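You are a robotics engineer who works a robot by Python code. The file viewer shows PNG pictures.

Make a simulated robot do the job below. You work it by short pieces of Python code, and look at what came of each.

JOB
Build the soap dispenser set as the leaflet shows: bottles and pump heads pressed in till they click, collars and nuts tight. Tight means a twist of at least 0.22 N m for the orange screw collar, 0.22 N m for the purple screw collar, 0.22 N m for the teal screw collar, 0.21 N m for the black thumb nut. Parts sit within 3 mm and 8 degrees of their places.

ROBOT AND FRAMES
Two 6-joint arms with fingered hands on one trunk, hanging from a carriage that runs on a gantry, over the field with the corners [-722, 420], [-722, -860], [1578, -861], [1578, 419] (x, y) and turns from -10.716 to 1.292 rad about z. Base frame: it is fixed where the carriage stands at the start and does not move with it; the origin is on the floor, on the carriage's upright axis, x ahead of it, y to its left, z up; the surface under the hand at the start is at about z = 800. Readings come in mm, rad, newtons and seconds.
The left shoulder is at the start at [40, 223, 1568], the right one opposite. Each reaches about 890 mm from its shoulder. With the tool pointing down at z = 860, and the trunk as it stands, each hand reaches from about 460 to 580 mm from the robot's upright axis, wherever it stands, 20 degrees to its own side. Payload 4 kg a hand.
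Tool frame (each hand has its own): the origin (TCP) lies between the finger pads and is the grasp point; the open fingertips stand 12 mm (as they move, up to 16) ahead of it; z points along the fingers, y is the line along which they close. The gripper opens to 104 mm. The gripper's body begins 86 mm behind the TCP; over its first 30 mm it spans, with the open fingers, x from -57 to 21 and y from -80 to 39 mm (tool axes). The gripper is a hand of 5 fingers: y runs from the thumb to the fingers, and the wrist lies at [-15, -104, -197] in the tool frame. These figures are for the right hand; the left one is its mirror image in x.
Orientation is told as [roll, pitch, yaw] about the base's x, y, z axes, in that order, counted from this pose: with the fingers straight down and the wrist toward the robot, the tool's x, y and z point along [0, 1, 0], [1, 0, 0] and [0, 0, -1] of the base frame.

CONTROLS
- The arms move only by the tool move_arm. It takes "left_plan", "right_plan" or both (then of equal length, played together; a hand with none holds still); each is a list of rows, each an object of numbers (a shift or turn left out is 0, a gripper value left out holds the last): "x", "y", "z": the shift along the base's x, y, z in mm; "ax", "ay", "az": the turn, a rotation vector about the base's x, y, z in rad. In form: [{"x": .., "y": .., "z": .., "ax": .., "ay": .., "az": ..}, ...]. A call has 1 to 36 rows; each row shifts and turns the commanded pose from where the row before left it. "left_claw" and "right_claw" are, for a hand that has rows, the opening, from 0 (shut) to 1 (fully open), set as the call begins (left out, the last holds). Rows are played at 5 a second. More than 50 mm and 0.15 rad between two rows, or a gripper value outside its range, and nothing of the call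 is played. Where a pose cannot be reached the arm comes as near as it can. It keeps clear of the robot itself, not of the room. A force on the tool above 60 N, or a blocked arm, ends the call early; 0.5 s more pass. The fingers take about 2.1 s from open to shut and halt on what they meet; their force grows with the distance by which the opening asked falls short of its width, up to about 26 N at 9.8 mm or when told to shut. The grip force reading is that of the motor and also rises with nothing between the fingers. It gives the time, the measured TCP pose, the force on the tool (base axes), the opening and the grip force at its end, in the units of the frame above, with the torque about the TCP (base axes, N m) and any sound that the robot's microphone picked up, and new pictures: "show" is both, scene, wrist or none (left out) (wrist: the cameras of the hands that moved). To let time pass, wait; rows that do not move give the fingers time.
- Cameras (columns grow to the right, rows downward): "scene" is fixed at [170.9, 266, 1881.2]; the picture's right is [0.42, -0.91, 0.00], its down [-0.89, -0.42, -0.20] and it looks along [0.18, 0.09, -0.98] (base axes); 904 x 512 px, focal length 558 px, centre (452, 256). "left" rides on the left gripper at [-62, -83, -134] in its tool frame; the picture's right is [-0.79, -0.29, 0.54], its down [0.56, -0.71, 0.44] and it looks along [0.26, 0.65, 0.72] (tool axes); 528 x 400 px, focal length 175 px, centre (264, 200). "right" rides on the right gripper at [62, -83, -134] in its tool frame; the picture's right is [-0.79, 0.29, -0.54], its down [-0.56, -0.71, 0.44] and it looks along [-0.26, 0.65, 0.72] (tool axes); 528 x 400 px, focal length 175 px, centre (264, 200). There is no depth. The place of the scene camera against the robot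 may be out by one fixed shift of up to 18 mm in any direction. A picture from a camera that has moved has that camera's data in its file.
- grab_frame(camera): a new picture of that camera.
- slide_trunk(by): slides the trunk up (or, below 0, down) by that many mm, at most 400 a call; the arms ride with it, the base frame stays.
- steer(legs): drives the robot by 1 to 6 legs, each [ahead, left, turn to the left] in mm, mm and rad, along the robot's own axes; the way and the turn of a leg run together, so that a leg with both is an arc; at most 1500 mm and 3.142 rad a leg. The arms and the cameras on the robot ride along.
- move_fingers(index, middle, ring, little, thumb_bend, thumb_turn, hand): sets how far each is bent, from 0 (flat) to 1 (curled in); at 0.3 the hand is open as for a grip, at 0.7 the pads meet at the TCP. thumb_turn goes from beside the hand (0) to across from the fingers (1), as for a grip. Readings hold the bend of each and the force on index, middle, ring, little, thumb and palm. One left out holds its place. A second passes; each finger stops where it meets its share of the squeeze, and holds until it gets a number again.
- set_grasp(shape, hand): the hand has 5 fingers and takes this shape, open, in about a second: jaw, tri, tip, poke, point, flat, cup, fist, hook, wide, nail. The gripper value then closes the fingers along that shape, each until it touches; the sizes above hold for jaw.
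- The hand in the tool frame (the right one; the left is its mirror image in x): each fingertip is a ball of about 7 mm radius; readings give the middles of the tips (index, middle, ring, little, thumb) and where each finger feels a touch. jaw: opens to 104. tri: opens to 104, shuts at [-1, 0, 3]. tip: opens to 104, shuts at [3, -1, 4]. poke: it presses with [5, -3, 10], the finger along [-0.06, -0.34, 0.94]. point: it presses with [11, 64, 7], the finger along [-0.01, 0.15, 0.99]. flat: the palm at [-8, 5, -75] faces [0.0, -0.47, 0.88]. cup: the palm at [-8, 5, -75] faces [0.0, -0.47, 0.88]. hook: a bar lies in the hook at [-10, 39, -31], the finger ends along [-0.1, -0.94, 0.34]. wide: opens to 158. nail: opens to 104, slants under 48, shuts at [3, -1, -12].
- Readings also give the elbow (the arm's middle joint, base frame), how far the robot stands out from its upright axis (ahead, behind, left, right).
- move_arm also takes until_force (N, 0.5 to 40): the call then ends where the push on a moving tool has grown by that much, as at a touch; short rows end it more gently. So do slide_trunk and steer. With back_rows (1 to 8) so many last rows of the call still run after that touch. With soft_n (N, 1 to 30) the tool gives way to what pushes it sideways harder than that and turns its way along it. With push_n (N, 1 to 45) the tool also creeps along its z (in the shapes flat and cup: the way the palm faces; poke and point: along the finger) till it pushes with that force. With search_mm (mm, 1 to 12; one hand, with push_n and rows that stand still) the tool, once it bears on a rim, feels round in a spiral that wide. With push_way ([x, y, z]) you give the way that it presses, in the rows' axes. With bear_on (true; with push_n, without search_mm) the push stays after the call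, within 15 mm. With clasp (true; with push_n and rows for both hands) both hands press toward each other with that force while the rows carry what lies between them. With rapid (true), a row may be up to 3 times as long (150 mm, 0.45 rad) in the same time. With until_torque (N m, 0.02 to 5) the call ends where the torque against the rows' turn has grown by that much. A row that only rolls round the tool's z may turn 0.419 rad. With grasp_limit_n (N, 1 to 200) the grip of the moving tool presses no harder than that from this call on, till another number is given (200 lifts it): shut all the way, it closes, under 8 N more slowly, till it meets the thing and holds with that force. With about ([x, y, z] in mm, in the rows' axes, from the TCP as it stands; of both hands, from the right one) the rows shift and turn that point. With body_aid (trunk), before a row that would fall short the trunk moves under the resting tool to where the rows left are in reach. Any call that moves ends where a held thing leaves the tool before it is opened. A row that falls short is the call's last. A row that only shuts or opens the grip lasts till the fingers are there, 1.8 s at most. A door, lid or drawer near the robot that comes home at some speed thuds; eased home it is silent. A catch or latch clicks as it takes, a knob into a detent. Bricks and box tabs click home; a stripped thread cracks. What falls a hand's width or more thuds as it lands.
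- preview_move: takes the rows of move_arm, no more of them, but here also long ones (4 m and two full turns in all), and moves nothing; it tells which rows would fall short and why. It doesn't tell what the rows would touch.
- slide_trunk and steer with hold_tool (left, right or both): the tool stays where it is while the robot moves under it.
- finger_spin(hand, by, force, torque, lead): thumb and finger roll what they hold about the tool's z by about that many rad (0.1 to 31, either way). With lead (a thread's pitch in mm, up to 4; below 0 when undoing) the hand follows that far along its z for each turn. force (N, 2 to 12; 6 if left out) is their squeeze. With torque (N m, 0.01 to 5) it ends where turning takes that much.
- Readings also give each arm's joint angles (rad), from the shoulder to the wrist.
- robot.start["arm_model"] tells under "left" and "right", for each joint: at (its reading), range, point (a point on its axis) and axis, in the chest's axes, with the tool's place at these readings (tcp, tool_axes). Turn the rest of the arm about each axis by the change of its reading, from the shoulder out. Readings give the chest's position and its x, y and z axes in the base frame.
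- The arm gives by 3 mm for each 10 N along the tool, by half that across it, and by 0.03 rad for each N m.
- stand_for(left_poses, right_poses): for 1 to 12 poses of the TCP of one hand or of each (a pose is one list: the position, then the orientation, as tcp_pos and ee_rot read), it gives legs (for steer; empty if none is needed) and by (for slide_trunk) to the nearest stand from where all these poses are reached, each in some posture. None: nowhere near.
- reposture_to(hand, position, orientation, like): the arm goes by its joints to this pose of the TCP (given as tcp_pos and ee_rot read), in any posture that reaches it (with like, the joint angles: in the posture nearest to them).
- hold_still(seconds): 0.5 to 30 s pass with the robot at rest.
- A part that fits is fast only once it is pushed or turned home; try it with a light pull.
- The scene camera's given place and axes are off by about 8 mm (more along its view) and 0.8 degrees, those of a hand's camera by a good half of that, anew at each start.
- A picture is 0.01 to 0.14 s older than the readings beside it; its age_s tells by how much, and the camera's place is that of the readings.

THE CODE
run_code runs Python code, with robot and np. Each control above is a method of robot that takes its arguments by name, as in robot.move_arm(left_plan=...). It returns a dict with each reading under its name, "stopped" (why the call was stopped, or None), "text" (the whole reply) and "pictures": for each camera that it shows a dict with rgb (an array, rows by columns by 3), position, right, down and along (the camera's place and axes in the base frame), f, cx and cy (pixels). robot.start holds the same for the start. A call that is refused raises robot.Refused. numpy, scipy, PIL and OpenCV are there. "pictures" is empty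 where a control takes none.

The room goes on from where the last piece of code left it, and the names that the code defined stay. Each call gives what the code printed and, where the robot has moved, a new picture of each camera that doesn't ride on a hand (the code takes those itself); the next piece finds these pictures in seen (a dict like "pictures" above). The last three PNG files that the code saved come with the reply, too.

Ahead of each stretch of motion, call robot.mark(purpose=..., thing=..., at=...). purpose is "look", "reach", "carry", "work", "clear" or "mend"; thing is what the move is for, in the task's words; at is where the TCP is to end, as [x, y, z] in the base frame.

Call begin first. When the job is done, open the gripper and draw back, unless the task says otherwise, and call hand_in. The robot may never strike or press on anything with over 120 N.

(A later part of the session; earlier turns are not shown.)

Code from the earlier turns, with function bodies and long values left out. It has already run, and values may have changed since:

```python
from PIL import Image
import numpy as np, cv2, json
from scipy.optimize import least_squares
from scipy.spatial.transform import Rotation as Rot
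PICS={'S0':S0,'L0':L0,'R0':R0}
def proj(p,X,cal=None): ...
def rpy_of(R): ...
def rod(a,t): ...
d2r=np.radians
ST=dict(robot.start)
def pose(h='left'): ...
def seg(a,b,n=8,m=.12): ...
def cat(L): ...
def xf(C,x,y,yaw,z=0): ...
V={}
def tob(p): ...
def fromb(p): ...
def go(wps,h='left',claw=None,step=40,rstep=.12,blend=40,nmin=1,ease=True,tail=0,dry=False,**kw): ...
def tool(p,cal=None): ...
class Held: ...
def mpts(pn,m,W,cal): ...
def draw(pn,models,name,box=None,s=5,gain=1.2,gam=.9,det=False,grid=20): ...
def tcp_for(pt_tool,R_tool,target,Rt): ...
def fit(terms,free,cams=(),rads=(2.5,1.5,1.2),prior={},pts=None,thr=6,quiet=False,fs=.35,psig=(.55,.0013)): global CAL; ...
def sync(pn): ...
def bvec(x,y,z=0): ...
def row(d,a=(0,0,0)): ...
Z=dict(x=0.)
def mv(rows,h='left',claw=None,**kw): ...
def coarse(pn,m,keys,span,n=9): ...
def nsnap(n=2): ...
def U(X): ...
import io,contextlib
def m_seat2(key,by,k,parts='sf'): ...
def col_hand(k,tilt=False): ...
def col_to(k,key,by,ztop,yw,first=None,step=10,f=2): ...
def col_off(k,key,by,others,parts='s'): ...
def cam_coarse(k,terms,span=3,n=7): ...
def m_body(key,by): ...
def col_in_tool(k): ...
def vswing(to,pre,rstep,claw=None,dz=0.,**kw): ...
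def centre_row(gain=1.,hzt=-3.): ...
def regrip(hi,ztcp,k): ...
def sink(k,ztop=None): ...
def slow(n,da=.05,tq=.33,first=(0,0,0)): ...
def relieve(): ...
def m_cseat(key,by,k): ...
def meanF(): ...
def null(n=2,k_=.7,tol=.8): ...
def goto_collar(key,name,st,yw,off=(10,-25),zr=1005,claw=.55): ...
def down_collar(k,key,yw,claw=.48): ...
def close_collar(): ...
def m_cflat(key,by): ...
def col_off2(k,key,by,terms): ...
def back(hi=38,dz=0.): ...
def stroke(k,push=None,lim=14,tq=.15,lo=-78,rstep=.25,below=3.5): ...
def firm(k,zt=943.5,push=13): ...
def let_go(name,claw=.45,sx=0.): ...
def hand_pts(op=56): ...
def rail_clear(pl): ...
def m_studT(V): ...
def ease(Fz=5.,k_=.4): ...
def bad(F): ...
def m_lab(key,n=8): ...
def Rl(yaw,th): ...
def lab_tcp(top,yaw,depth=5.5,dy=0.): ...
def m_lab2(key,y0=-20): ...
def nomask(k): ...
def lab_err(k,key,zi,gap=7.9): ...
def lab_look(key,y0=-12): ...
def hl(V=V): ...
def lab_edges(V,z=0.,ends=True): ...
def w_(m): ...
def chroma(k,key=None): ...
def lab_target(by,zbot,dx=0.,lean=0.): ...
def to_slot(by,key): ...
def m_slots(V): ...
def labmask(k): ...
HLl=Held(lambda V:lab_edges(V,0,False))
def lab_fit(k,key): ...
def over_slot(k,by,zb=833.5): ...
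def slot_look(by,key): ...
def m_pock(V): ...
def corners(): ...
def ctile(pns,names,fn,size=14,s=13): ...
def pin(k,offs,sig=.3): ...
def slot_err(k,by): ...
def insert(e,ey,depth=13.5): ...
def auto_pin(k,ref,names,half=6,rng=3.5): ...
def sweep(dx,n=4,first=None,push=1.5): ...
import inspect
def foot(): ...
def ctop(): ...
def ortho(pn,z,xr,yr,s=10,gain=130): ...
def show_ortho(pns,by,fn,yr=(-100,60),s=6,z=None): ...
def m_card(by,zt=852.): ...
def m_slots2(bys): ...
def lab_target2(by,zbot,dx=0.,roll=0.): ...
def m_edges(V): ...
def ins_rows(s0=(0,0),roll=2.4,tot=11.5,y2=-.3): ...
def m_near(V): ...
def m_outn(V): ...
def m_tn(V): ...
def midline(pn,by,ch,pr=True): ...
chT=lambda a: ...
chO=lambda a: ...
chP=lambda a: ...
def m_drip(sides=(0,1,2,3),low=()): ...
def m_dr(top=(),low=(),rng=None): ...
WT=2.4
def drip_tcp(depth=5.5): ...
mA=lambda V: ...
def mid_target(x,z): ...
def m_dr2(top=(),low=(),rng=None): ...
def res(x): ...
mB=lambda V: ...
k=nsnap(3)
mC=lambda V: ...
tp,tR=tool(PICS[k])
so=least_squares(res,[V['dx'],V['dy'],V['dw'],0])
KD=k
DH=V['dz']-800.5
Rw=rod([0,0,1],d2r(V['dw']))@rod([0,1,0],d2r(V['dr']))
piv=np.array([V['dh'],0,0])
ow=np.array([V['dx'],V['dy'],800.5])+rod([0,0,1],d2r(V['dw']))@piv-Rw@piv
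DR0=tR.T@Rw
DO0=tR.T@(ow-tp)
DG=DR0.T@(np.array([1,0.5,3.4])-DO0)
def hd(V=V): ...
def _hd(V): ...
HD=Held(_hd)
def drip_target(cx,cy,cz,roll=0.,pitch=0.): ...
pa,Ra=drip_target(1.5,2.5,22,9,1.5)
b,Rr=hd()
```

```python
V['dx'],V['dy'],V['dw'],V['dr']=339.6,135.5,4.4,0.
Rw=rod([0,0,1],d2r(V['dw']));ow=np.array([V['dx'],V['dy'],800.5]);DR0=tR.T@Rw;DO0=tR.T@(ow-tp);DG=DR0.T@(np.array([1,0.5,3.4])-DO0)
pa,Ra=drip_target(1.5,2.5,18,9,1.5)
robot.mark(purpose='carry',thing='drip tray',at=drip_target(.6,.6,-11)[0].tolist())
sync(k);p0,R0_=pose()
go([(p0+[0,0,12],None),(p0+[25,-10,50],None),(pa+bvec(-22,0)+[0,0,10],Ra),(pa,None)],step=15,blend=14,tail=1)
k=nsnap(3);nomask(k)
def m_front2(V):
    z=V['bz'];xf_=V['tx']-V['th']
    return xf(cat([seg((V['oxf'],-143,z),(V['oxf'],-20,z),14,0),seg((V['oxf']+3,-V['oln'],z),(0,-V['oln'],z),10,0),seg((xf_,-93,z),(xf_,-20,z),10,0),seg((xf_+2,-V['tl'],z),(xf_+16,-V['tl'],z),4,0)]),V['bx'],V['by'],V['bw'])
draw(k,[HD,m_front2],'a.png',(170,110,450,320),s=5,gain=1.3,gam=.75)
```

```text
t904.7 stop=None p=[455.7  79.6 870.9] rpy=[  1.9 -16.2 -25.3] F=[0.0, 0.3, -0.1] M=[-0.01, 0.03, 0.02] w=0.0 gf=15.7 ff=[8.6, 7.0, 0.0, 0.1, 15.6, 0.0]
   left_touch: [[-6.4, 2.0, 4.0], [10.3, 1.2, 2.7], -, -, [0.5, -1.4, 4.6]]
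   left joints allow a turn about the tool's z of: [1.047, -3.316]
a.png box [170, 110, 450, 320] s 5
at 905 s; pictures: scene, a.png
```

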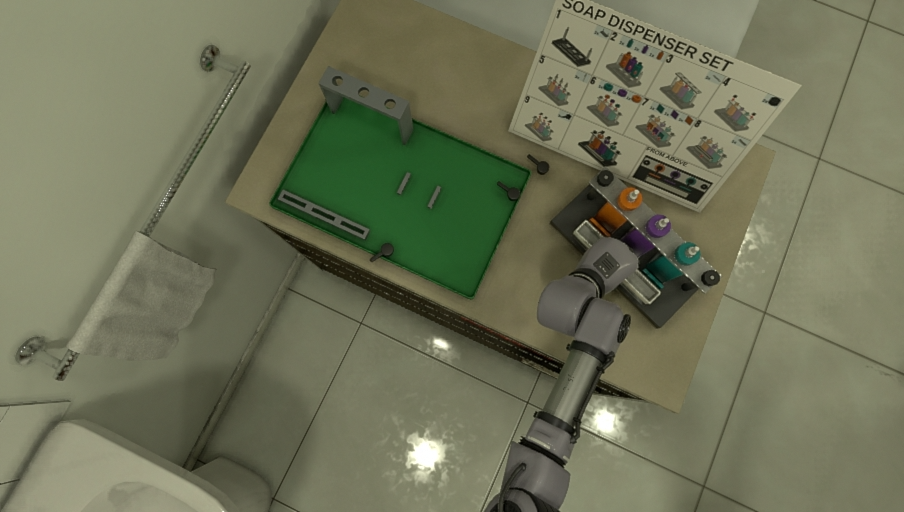

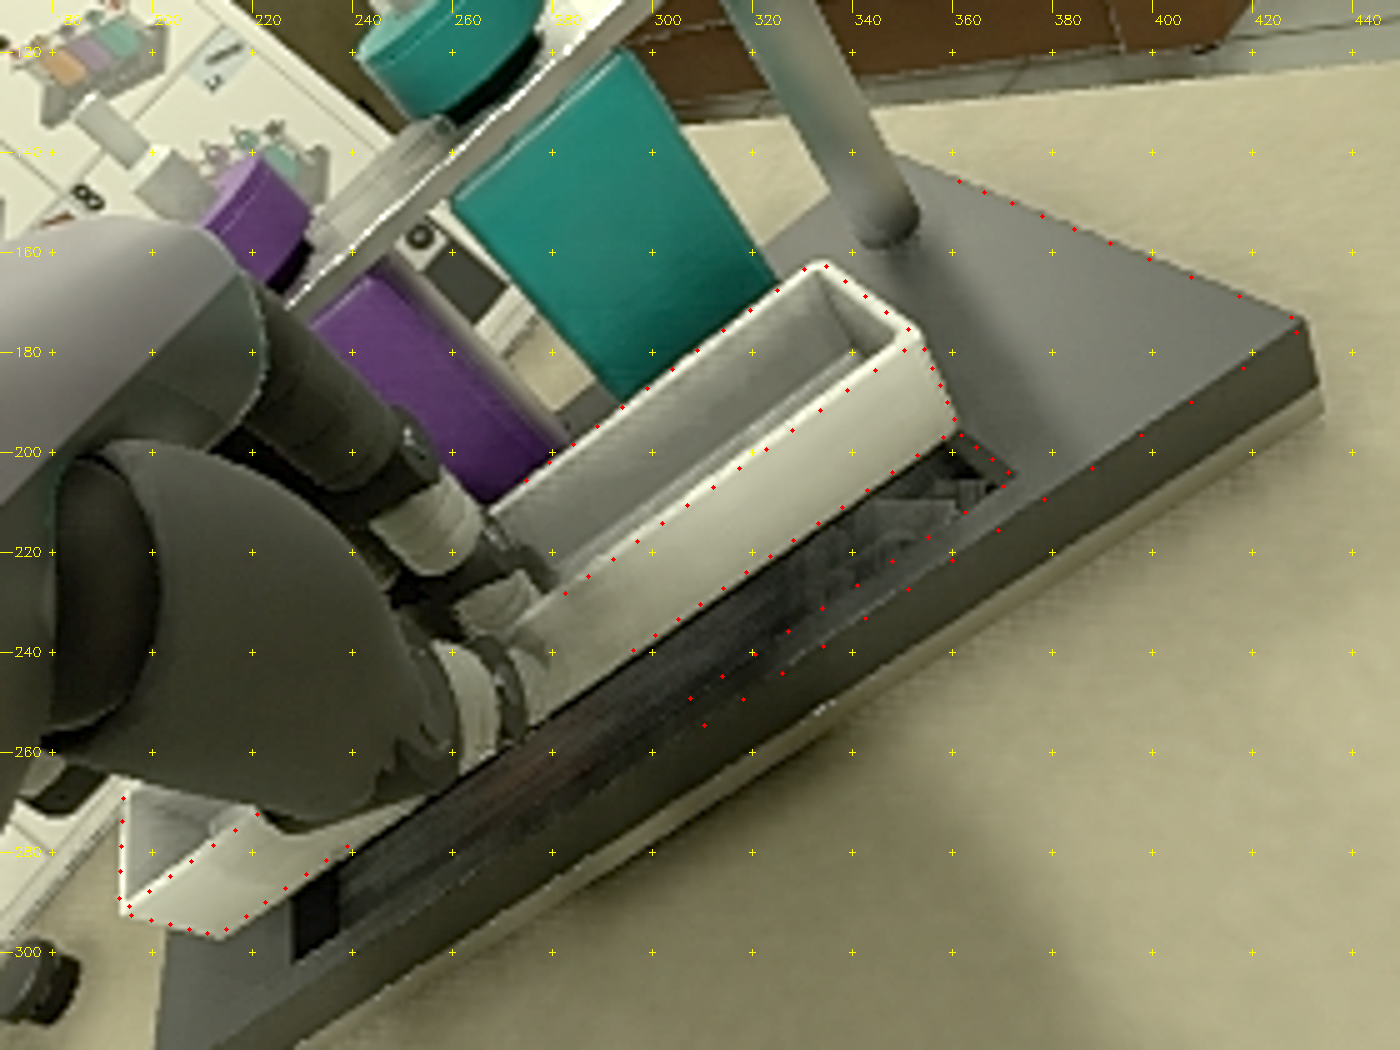

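```python
def _hd2(V):
    h,l=V['dh'],V['dl'];z=DH
    C=cat([seg((h,-92,z),(h,-25,z),12,0),seg((-h,-92,0),(-h,-22,0),14,0),seg((-h+3,-l,z),(h-3,-l,z),5,0),seg((-h+2,l,z),(0,l,z),4,0),
           seg((-h,50,0),(-h,92,0),9,0),seg((-h,-l,3),(-h,-l,z-3),5,0),seg((-h,l,3),(-h,l,z-3),5,0)])
    b,Rr=hd(V);return C[0]@Rr.T+b,C[1]@Rr.T
HD2=Held(_hd2)
def m_front3(V):
    z=V['bz'];xf_=V['tx']-V['th']
    return xf(cat([seg((V['oxf'],-143,z),(V['oxf'],-50,z),12,0),seg((V['oxf'],70,z),(V['oxf'],140,z),8,0),seg((V['oxf']+3,-V['oln'],z),(0,-V['oln'],z),10,0),seg((V['oxf']+3,V['ol'],z),(-62,V['ol'],z),6,0),
      seg((xf_,-93,z),(xf_,-70,z),5,0),seg((xf_,82,z),(xf_,94,z),3,0),seg((xf_+1,-V['tl'],z),(xf_+12,-V['tl'],z),4,0),seg((xf_+1,V['tl'],z),(xf_+16,V['tl'],z),4,0)]),V['bx'],V['by'],V['bw'])
EP=['ex','ey','ez','erx','ery','erz']
fit([(k,HD2)],EP,rads=(1.5,1.2,1.2),thr=8,prior=dict(ex=(0,.8),ey=(0,1),ez=(0,.6),erx=(0,1.5),ery=(0,2),erz=(0,1.5)))
fit([(k,m_front3)],[],(k,),rads=(1.5,1.2),thr=3,psig=(.8,.002))
def drip_err(k):
    tp,tR=tool(PICS[k]);b,Rr=hd();o=np.array([V['tx'],0,V['bz']]);out=[]
    for nm,sx,sy in(('front right',-1,-1),('front left',-1,1),('back right',1,-1),('back left',1,1)):
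        c=tob(tp+tR@(b+Rr@[sx*V['dh'],sy*V['dl'],0]))-o;g=np.array([V['th']-sx*c[0],V['tl']-sy*c[1],c[2]]);out.append(g);print('  ',nm,'gap x,y, height',g.round(2))
    Rw=rod([0,0,1],-d2r(V['bw']))@tR@Rr;e=np.degrees(Rot.from_matrix(Rw).as_rotvec());print('   rot',e.round(2));return np.array(out),e
drip_err(k)
draw(k,[HD2,m_front3],'a.png',(180,150,440,320),s=6,gain=1.6,gam=.65)
```

```text
ex=-1.01(0.35), ey=0.08(0.33), ez=0.43(0.41), erx=-1.12(0.32), ery=0.58(1.09), erz=-0.29(0.24)
L182:51:0.18
L182 [ 0.17  0.39 -1.11] [ 0.01  0.01 -0.03] sd [0.21 0.29 0.24]
L182:50:0.16
   front right gap x,y, height [ 0.23  3.81 18.4 ]
   front left gap x,y, height [ 0.59 -2.44 19.21]
   back right gap x,y, height [ 1.31  3.74 22.65]
   back left gap x,y, height [ 0.95 -2.37 23.46]
   rot [ 0.24 -8.28 -0.13]
a.png box [180, 150, 440, 320] s 6
at 905 s; pictures: a.png
```

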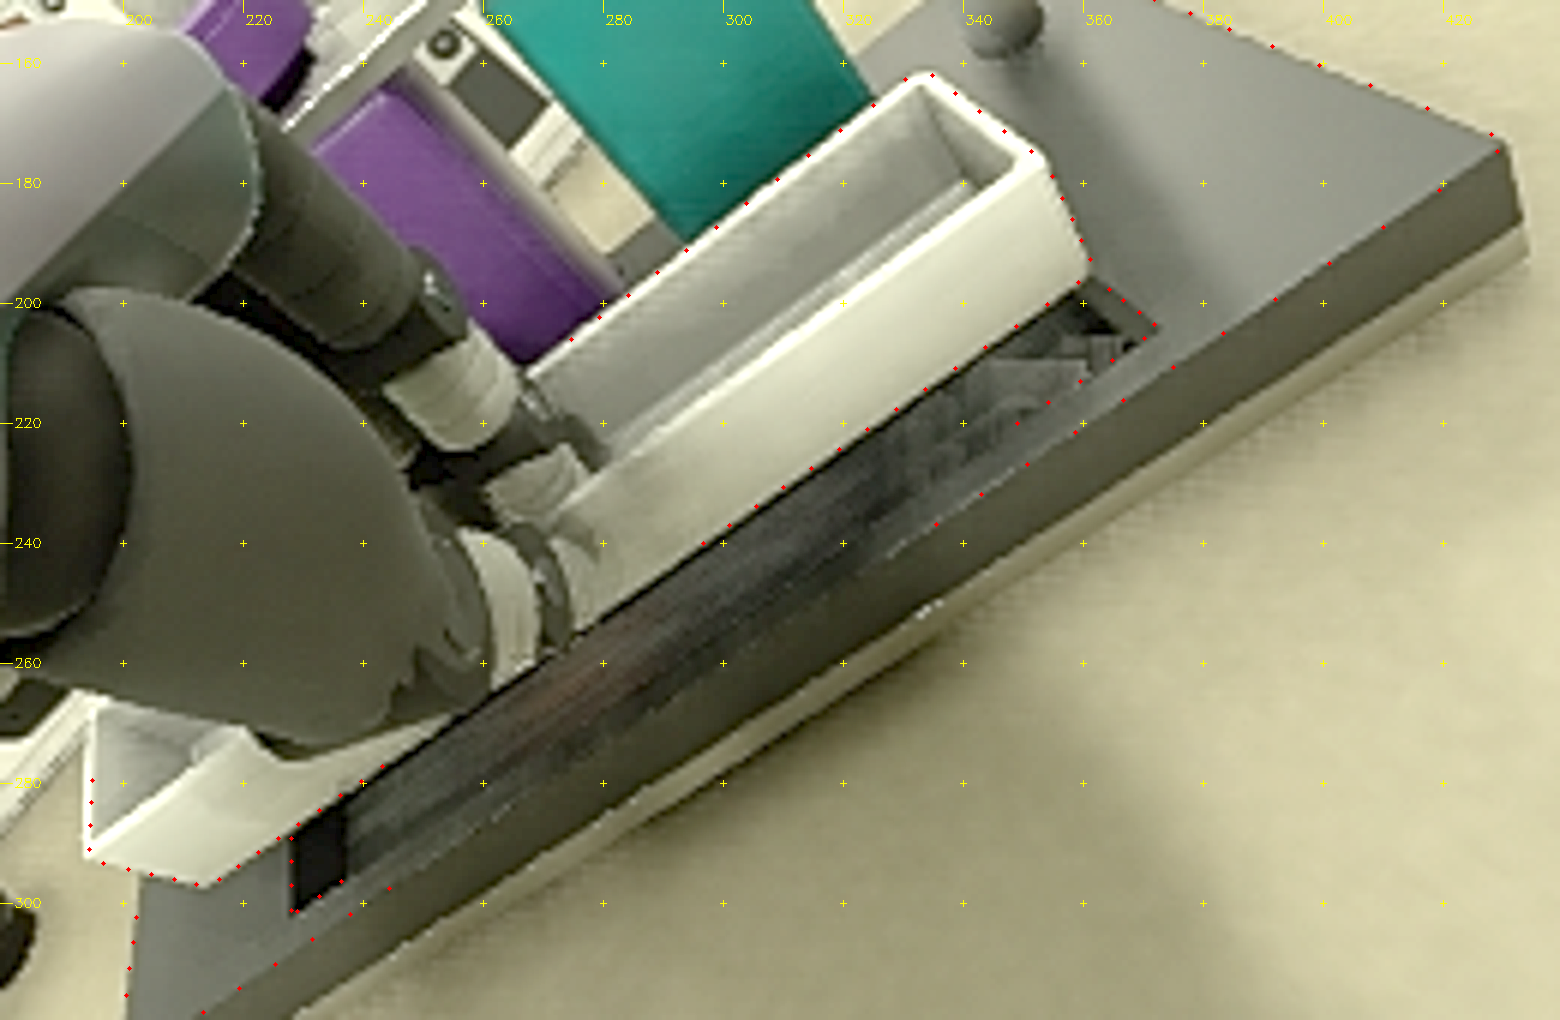

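```python
print(ST['time_s'],pose()[0],ST['left_finger forces'],k)
def _hd2(V):
    h,l=V['dh'],V['dl'];z=DH
    C=cat([seg((h,-92,z),(h,-25,z),12,0),seg((-h,-92,0),(-h,-22,0),14,0),seg((-h+3,-l+WT,z),(h-3,-l+WT,z),5,0),seg((-h+3,l-WT,z),(0,l-WT,z),4,0),
           seg((-h,50,0),(-h,92,0),9,0),seg((-h,-l,3),(-h,-l,z-3),6,0),seg((-h,l,3),(-h,l,z-3),6,0)])
    b,Rr=hd(V);return C[0]@Rr.T+b,C[1]@Rr.T
HD2=Held(_hd2)
V.update(ex=-.3,ey=0.,ez=0.,erx=0.,ery=0.,erz=0.)
PRI=dict(ex=(0,.8),ey=(0,1),ez=(0,.6),erx=(0,1.5),ery=(0,2),erz=(0,1.5))
fit([(k,HD2)],EP,rads=(1.3,1.1,1.1),thr=8,prior=PRI)
G,e=drip_err(k)
draw(k,[HD2,m_front3],'a.png',(180,150,440,320),s=6,gain=1.1,gam=.75)
```

```text
904.7 [455.7  79.6 870.9] [8.6, 7.0, 0.0, 0.1, 15.6, 0.0] L182
ex=-0.98(0.35), ey=0.21(0.32), ez=0.30(0.40), erx=-1.24(0.33), ery=0.50(1.05), erz=-0.35(0.24)
L182:52:0.13
   front right gap x,y, height [ 0.2   3.89 18.47]
   front left gap x,y, height [ 0.8  -2.52 18.92]
   back right gap x,y, height [ 1.35  3.78 22.76]
   back left gap x,y, height [ 0.75 -2.42 23.21]
   rot [ 0.12 -8.37 -0.19]
a.png box [180, 150, 440, 320] s 6
at 905 s; pictures: a.png
```

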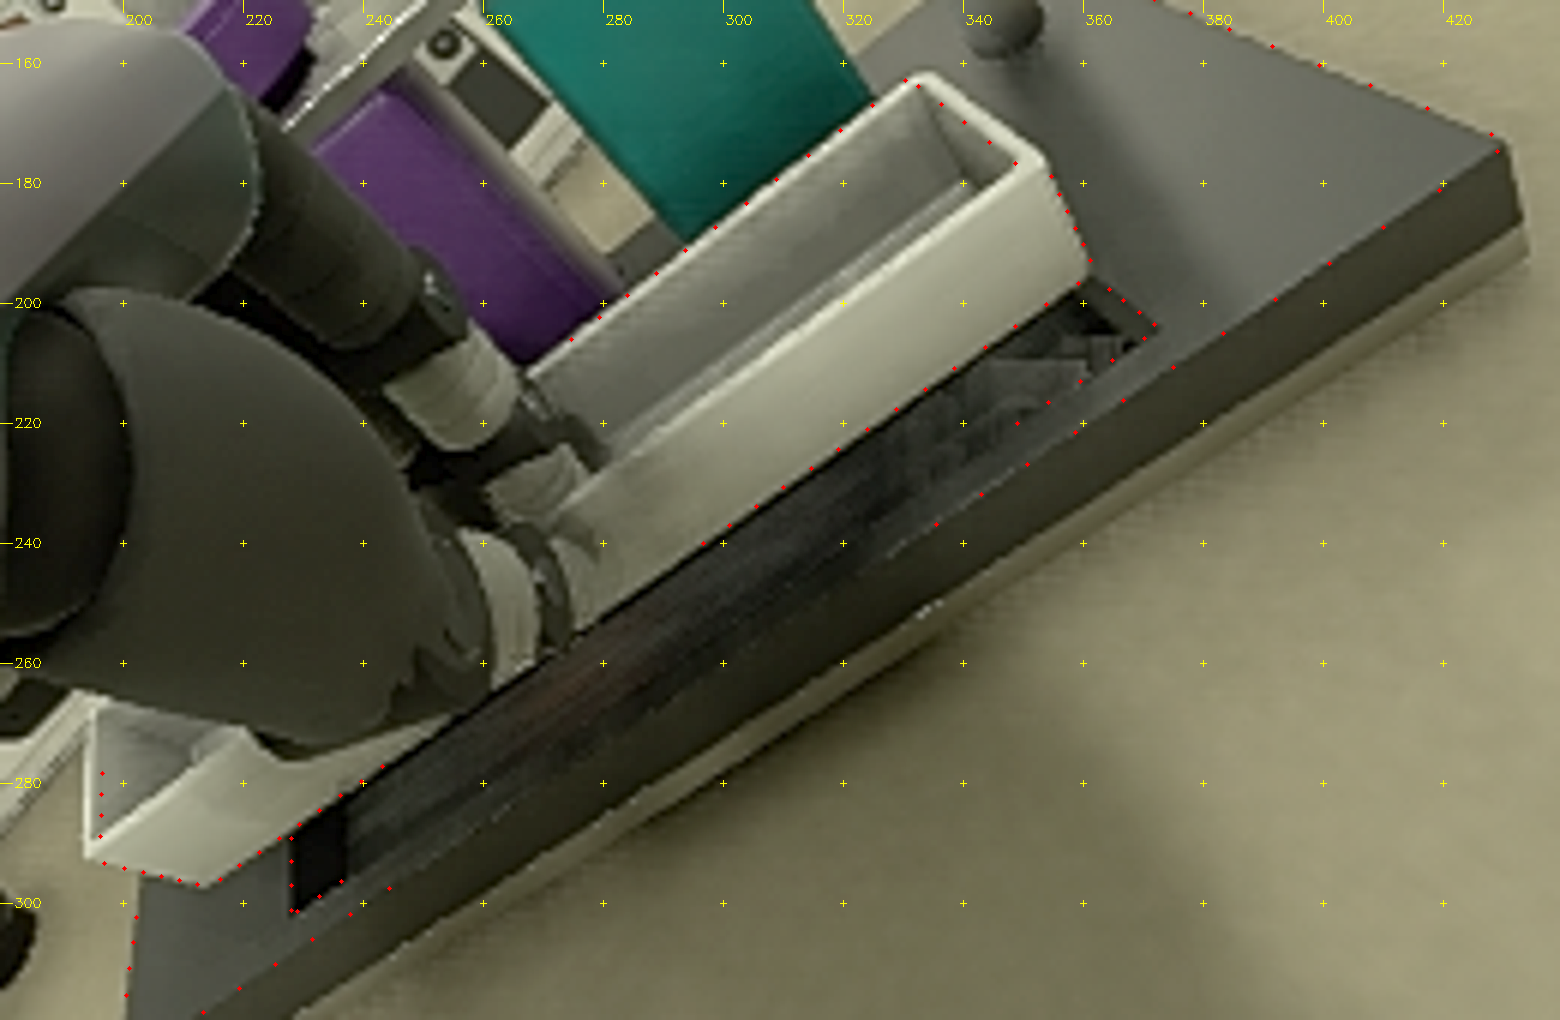

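```python
E1={a:V[a] for a in EP}
V.update(ex=-.8,ey=0.,ez=0.,erx=-.8,ery=0.,erz=-.3)
fit([(KD,HD2)],EP,rads=(1.2,1.1,1.1),thr=5,prior=PRI);E0={a:V[a] for a in EP}
V.update(E1)
ims=[]
for pn in(KD,k):
    a=PICS[pn]['f32'];r_=[]
    for (x0,y0) in((186,258),(322,155)):
        im=cv2.resize(a[y0:y0+48,x0:x0+48],None,fx=12,fy=12,interpolation=cv2.INTER_CUBIC);im=(255*np.clip(im/230,0,1)**.8).astype(np.uint8).copy()
        tp,tR=tool(PICS[pn]);b,Rr=hd()
        for sx in(-1,1):
            for sy in(-1,1):
                for z in(0,DH):
                    u=proj(PICS[pn],tp+tR@(b+Rr@[sx*V['dh'],sy*V['dl'],z]));cv2.drawMarker(im,(int((u[0]-x0+.5)*12),int((u[1]-y0+.5)*12)),(255,0,0),cv2.MARKER_CROSS,12,1)
        r_.append(im)
    ims.append(np.hstack(r_))
Image.fromarray(np.vstack(ims)).save('a.png')
```

```text
ex=-0.91(0.37), ey=-0.42(0.32), ez=0.27(0.39), erx=-0.82(0.37), ery=0.47(1.10), erz=-0.32(0.26)
L181:35:0.10
at 905 s; pictures: a.png
```

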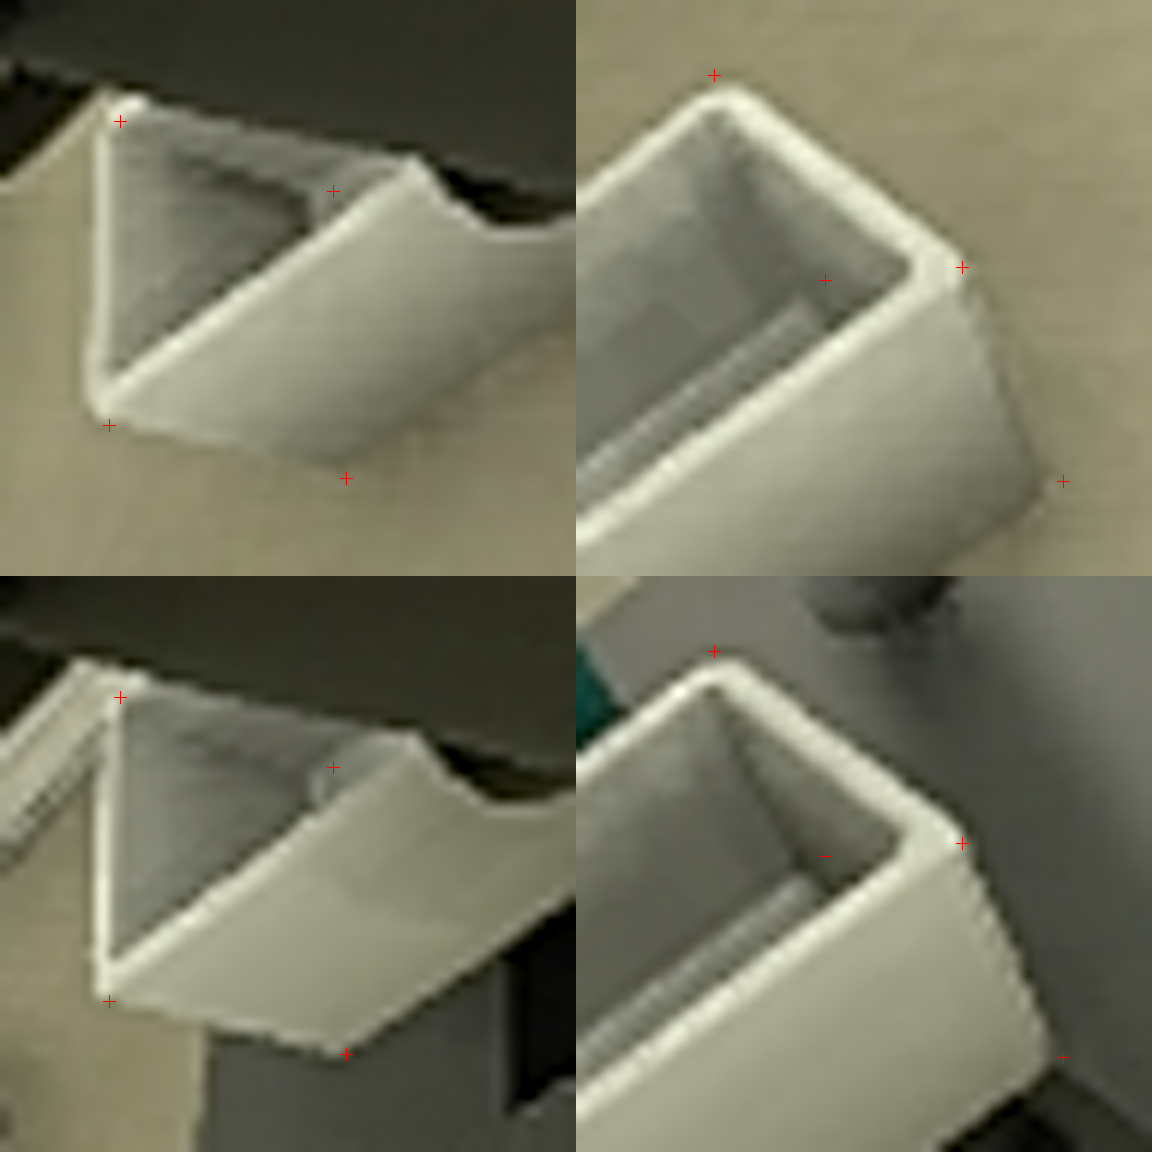

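```python
def _hd3(V):
    h,l=V['dh'],V['dl'];z=DH
    C=cat([seg((h,-90,z),(h,-25,z),12,0),seg((-h,-88,0),(-h,-22,0),14,0),seg((-h,50,0),(-h,90,0),9,0),seg((-h+4,-l,z),(h-4,-l,z),5,0),seg((-h+3,l,z),(-2,l,z),4,0)])
    b,Rr=hd(V);return C[0]@Rr.T+b,C[1]@Rr.T
HD3=Held(_hd3)
V.update(ex=-.7,ey=0.,ez=0.,erx=-.3,ery=0.,erz=0.)
fit([(k,HD3)],['ex','ery','erz'],rads=(1.3,1.1),thr=8,prior=PRI)
draw(k,[HD3],'b.png',(180,150,380,310),s=7,gain=1.1,gam=.75)
G,e=drip_err(k)
sync(k);pb,Rb_=drip_target(2.2,2.2,2.5,9,1.5);p0,_=pose();print(pb-p0)
go([(pb+[0,0,9],Rb_),(pb,None)],step=5,blend=3,tail=1,until_force=3)
k=nsnap(3);nomask(k)
fit([(k,m_front3)],[],(k,),rads=(1.5,1.2),thr=3,psig=(.8,.002));G,e=drip_err(k)
draw(k,[HD3,m_front3],'a.png',(180,140,440,320),s=6,gain=1.4,gam=.7)
```

```text
ex=-1.01(0.54), ery=-0.24(1.33), erz=0.26(0.12)
L182:39:0.23
b.png box [180, 150, 380, 310] s 7
   front right gap x,y, height [ 1.7   4.08 16.86]
   front left gap x,y, height [-0.16 -2.68 20.08]
   back right gap x,y, height [-0.09  4.29 21.53]
   back left gap x,y, height [ 1.76 -2.89 24.75]
   rot [ 1.01 -9.11  0.48]
[  0.23  -2.34 -13.53]
t905.9 stop=None p=[454.   78.3 856.8] rpy=[  2.7 -16.  -25.4] F=[0.1, 0.2, -0.9] M=[0.04, -0.03, 0.0] w=0.0 gf=16.1 ff=[8.6, 7.0, 0.0, 0.0, 15.5, 0.0]
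   left_touch: [[-6.2, 1.1, 4.0], [9.9, 1.0, 3.7], -, -, [0.5, -0.4, 4.1]]
   left joints allow a turn about the tool's z of: [1.047, -3.142]
L183 [ 1.14 -0.2  -1.1 ] [-0.01 -0.   -0.04] sd [0.22 0.3  0.24]
L183:47:0.20
   front right gap x,y, height [2.09 2.54 3.15]
   front left gap x,y, height [-0.18 -1.09  8.71]
   back right gap x,y, height [-0.48  2.76  7.82]
   back left gap x,y, height [ 1.79 -1.3  13.39]
   rot [ 1.73 -9.11  0.55]
a.png box [180, 140, 440, 320] s 6
at 906 s; pictures: scene, b.png, a.png
```

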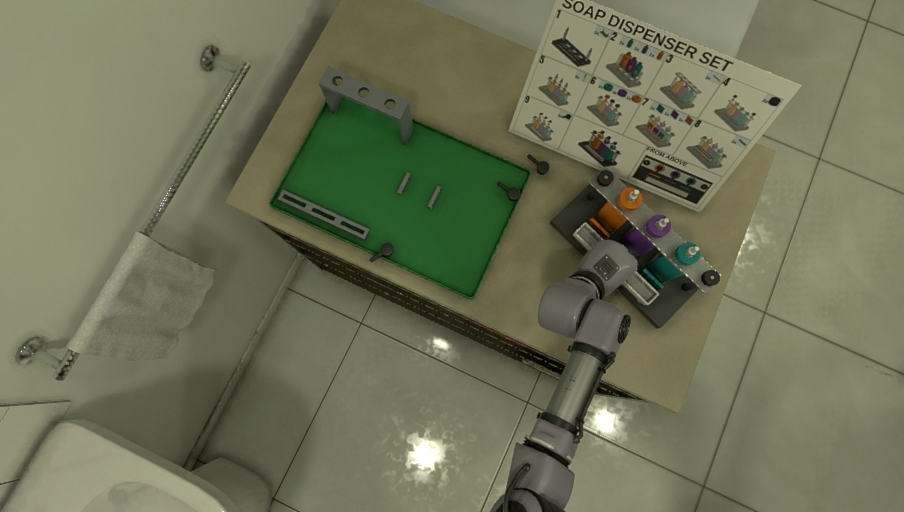

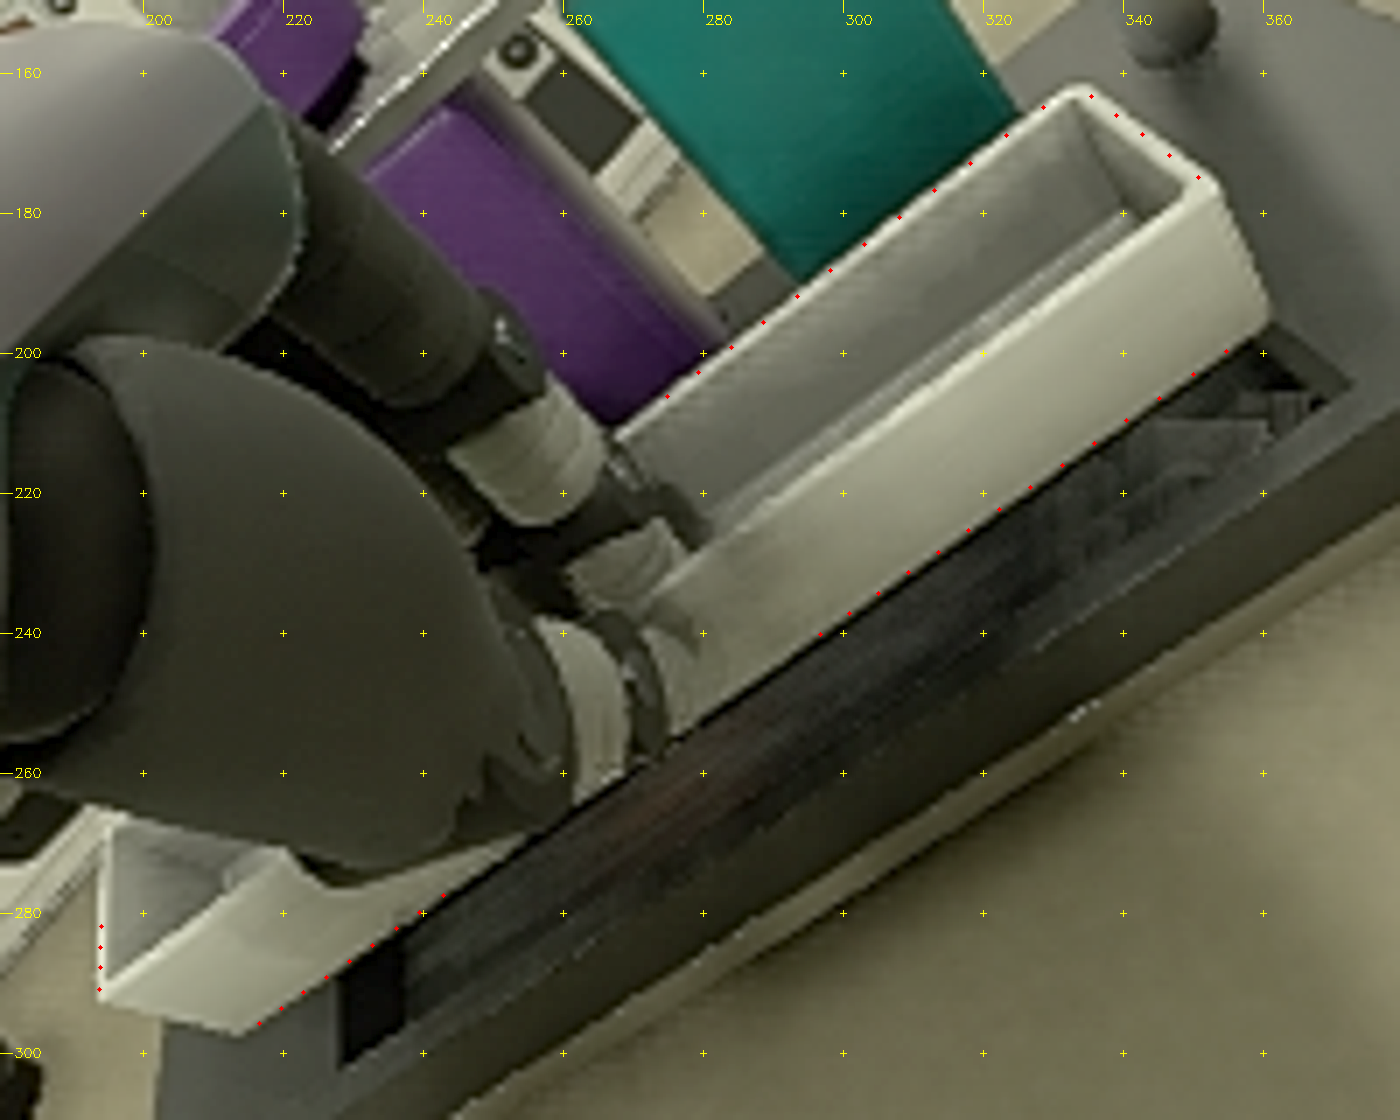

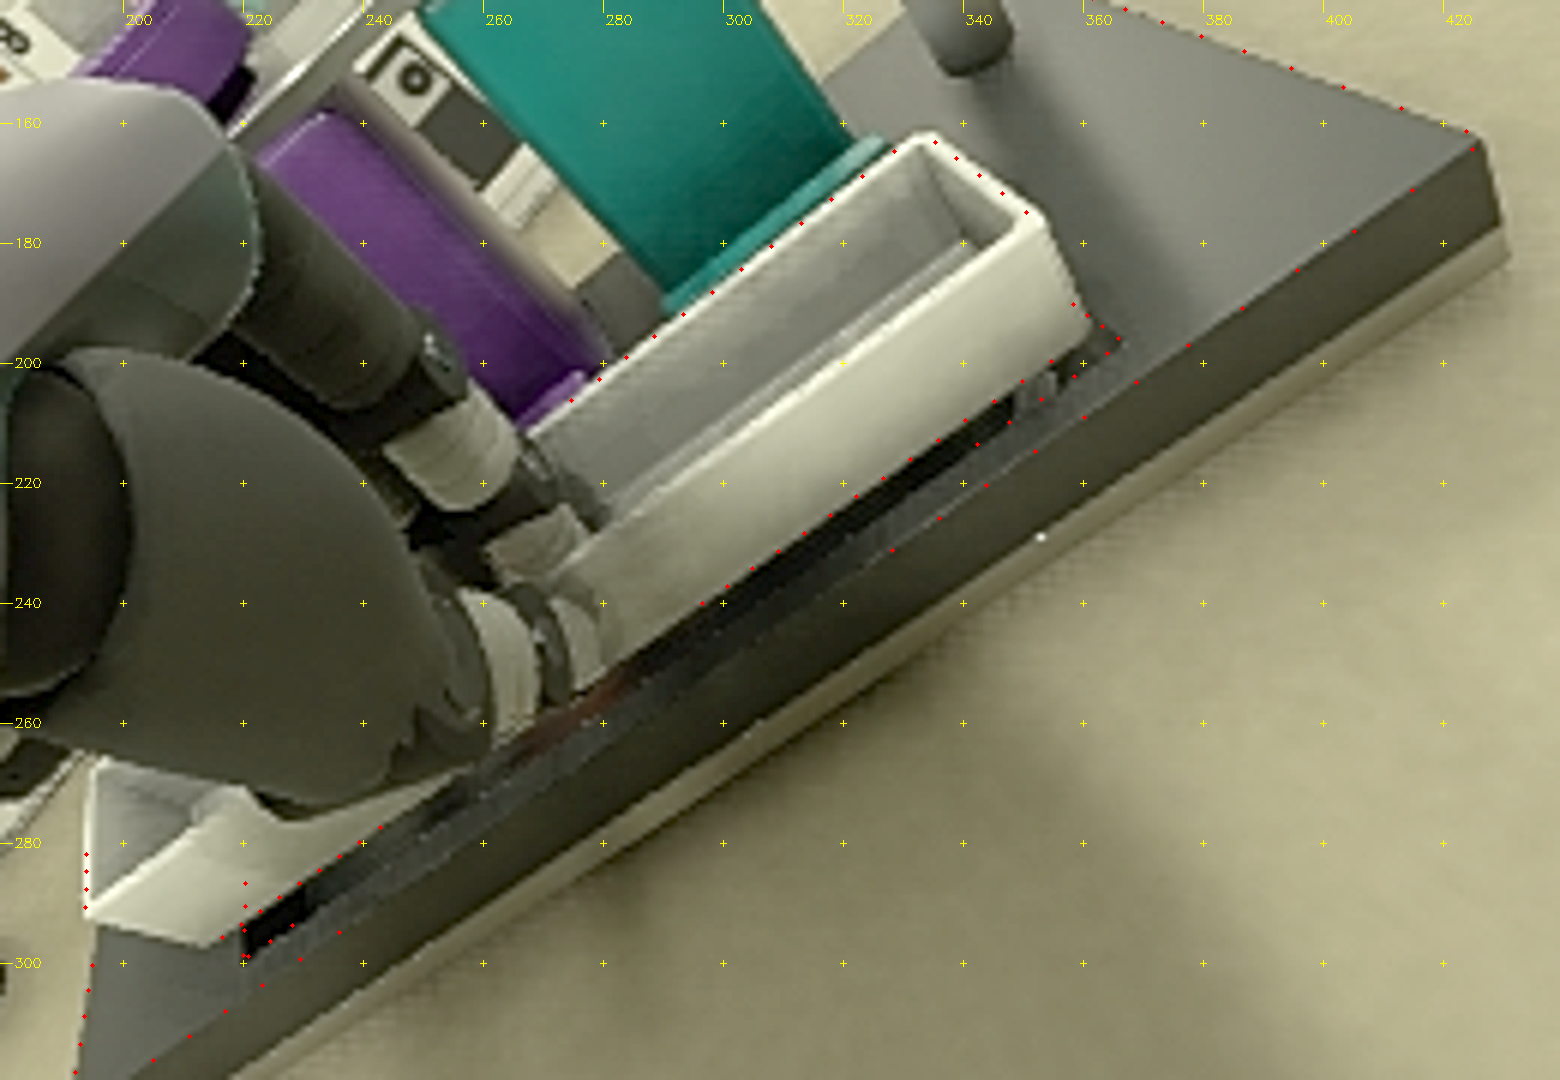

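```python
def dcorner():
    tp,R=pose();b,Rr=hd();return R@(b+Rr@[-V['dh'],-V['dl'],0])
s=bvec(-1.0,-1.1)
mv([row([0,0,-2],(0,0,-.004)),row([0,0,-2],(0,0,-.004)),row([0,0,-1.5]),row([s[0],s[1],-.5]),Z],about=dcorner().tolist(),until_force=2.5)
k=nsnap(3);nomask(k)
def m_front4(V):
    z=V['bz']
    return xf(cat([seg((V['oxf'],-143,z),(V['oxf'],-50,z),12,0),seg((V['oxf'],70,z),(V['oxf'],140,z),8,0),seg((V['oxf']+3,-V['oln'],z),(0,-V['oln'],z),10,0),seg((V['oxf']+3,V['ol'],z),(-72,V['ol'],z),5,0)]),V['bx'],V['by'],V['bw'])
fit([(k,m_front4)],[],(k,),rads=(1.5,1.2),thr=3,psig=(.8,.002))
fit([(k,HD3)],['ex','erz'],rads=(1.2,1.1),thr=8,prior=dict(ex=.7,erz=1));G,e=drip_err(k)
draw(k,[HD3,m_front3],'a.png',(180,140,400,320),s=7,gain=1.4,gam=.7)
```

```text
t907.7 stop=None p=[454.1  76.  851.1] rpy=[  2.8 -16.  -25.9] F=[0.5, 1.6, 0.5] M=[0.0, -0.03, 0.0] w=0.0 gf=16.0 ff=[8.7, 7.1, 0.0, 0.0, 15.8, 0.0]
   left_touch: [[-5.7, 1.9, 4.4], [10.1, 1.7, 2.5], -, -, [-0.4, -0.1, 4.0]]
   left joints allow a turn about the tool's z of: [1.047, -3.142]
L184 [ 0.05  0.68 -0.97] [0.02 0.   0.01] sd [0.24 0.35 0.26]
L184:31:0.15
ex=-0.82(0.13), erz=0.26(0.11)
L184:41:0.15
   front right gap x,y, height [ 1.02  0.21 -2.84]
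   front left gap x,y, height [0.4  1.25 3.29]
   back right gap x,y, height [0.58 0.16 1.78]
   back left gap x,y, height [1.2  1.31 7.92]
   rot [ 1.86 -9.02  0.04]
a.png box [180, 140, 400, 320] s 7
at 908 s; pictures: scene, a.png
```

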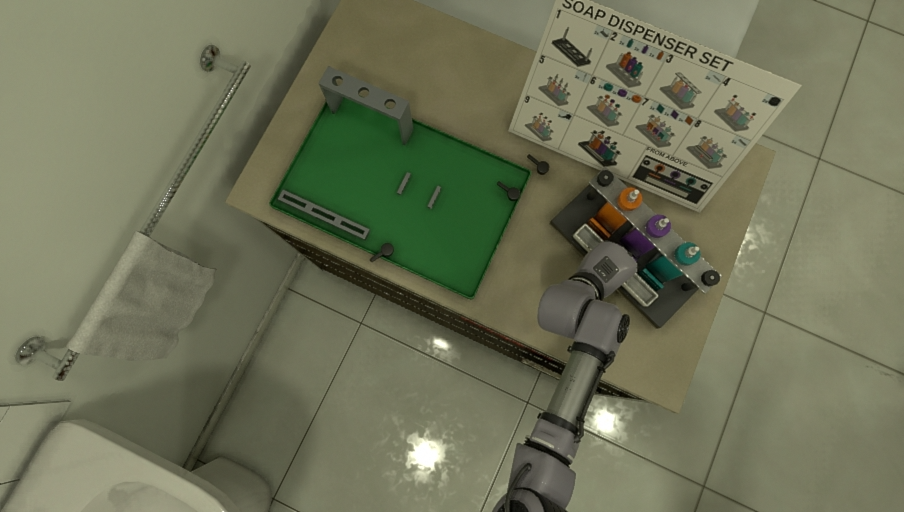

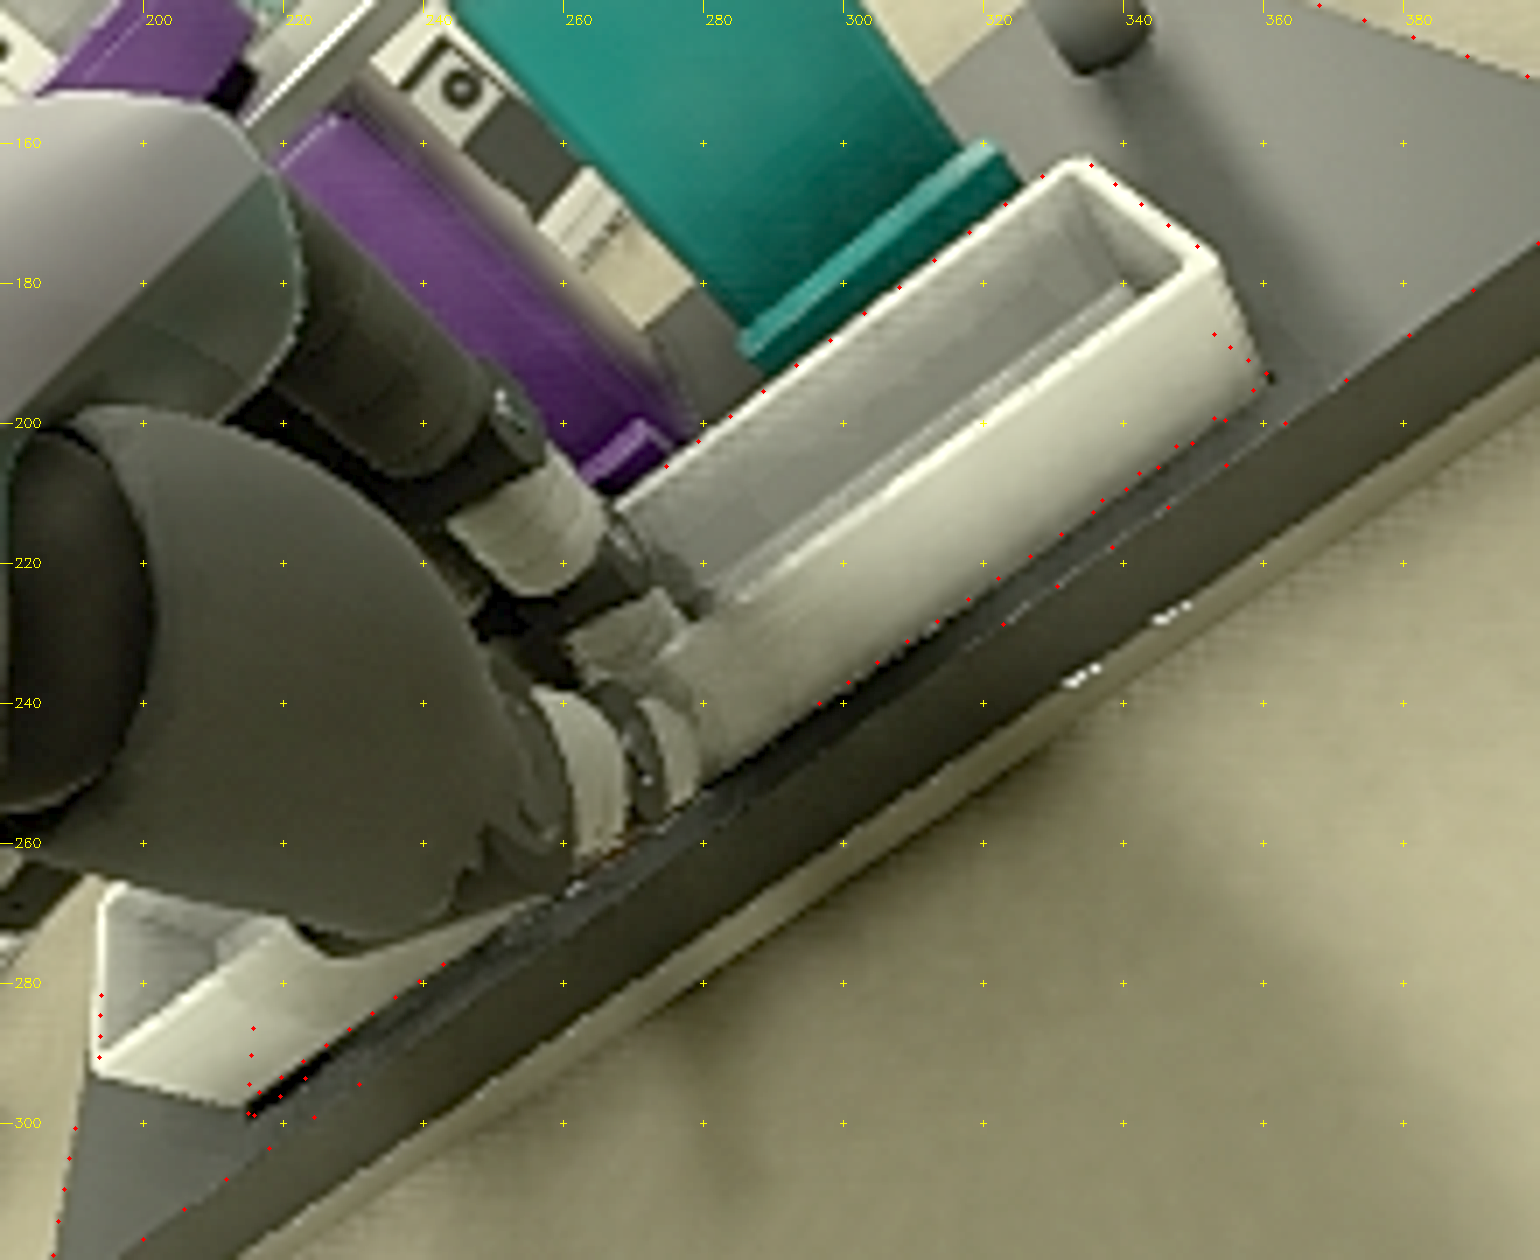

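```python
th=(bvec(0,1)*d2r(9.)+bvec(1,0)*d2r(-1.8))/5;s=bvec(-.15,.05)
mv([row([s[0],s[1],-.5],th)]*2+[row([0,0,-.7],th)]*3+[row([0,0,-2])]*3+[Z],about=dcorner().tolist(),until_force=3)
k=nsnap(3);nomask(k)
fit([(k,m_front4)],[],(k,),rads=(1.5,1.2),thr=3,psig=(.8,.002));G,e=drip_err(k)
draw(k,[HD3,m_front3],'a.png',(180,130,400,310),s=7,gain=1.4,gam=.7)
```

```text
t909.8 stop=None p=[456.9  75.2 839.2] rpy=[  0.2  -7.  -25.4] F=[0.2, 2.6, 1.3] M=[-0.01, -0.01, 0.04] w=0.0 gf=15.5 ff=[9.0, 6.4, 0.1, 0.0, 15.4, 0.0]
   left_touch: [[-6.0, 1.9, 3.5], [9.8, 1.4, 3.2], -, -, [-0.2, -1.4, 3.9]]
   left joints allow a turn about the tool's z of: [0.698, -2.618]
L185 [ 0.07  0.08 -0.36] [-0.    0.01  0.01] sd [0.48 0.54 0.46]
L185:23:0.16
   front right gap x,y, height [  0.17  -0.25 -11.62]
   front left gap x,y, height [  0.09   1.61 -11.9 ]
   back right gap x,y, height [  1.06  -0.23 -11.63]
   back left gap x,y, height [  1.15   1.6  -11.9 ]
   rot [-0.08  0.01  0.03]
a.png box [180, 130, 400, 310] s 7
at 910 s; pictures: scene, a.png
```

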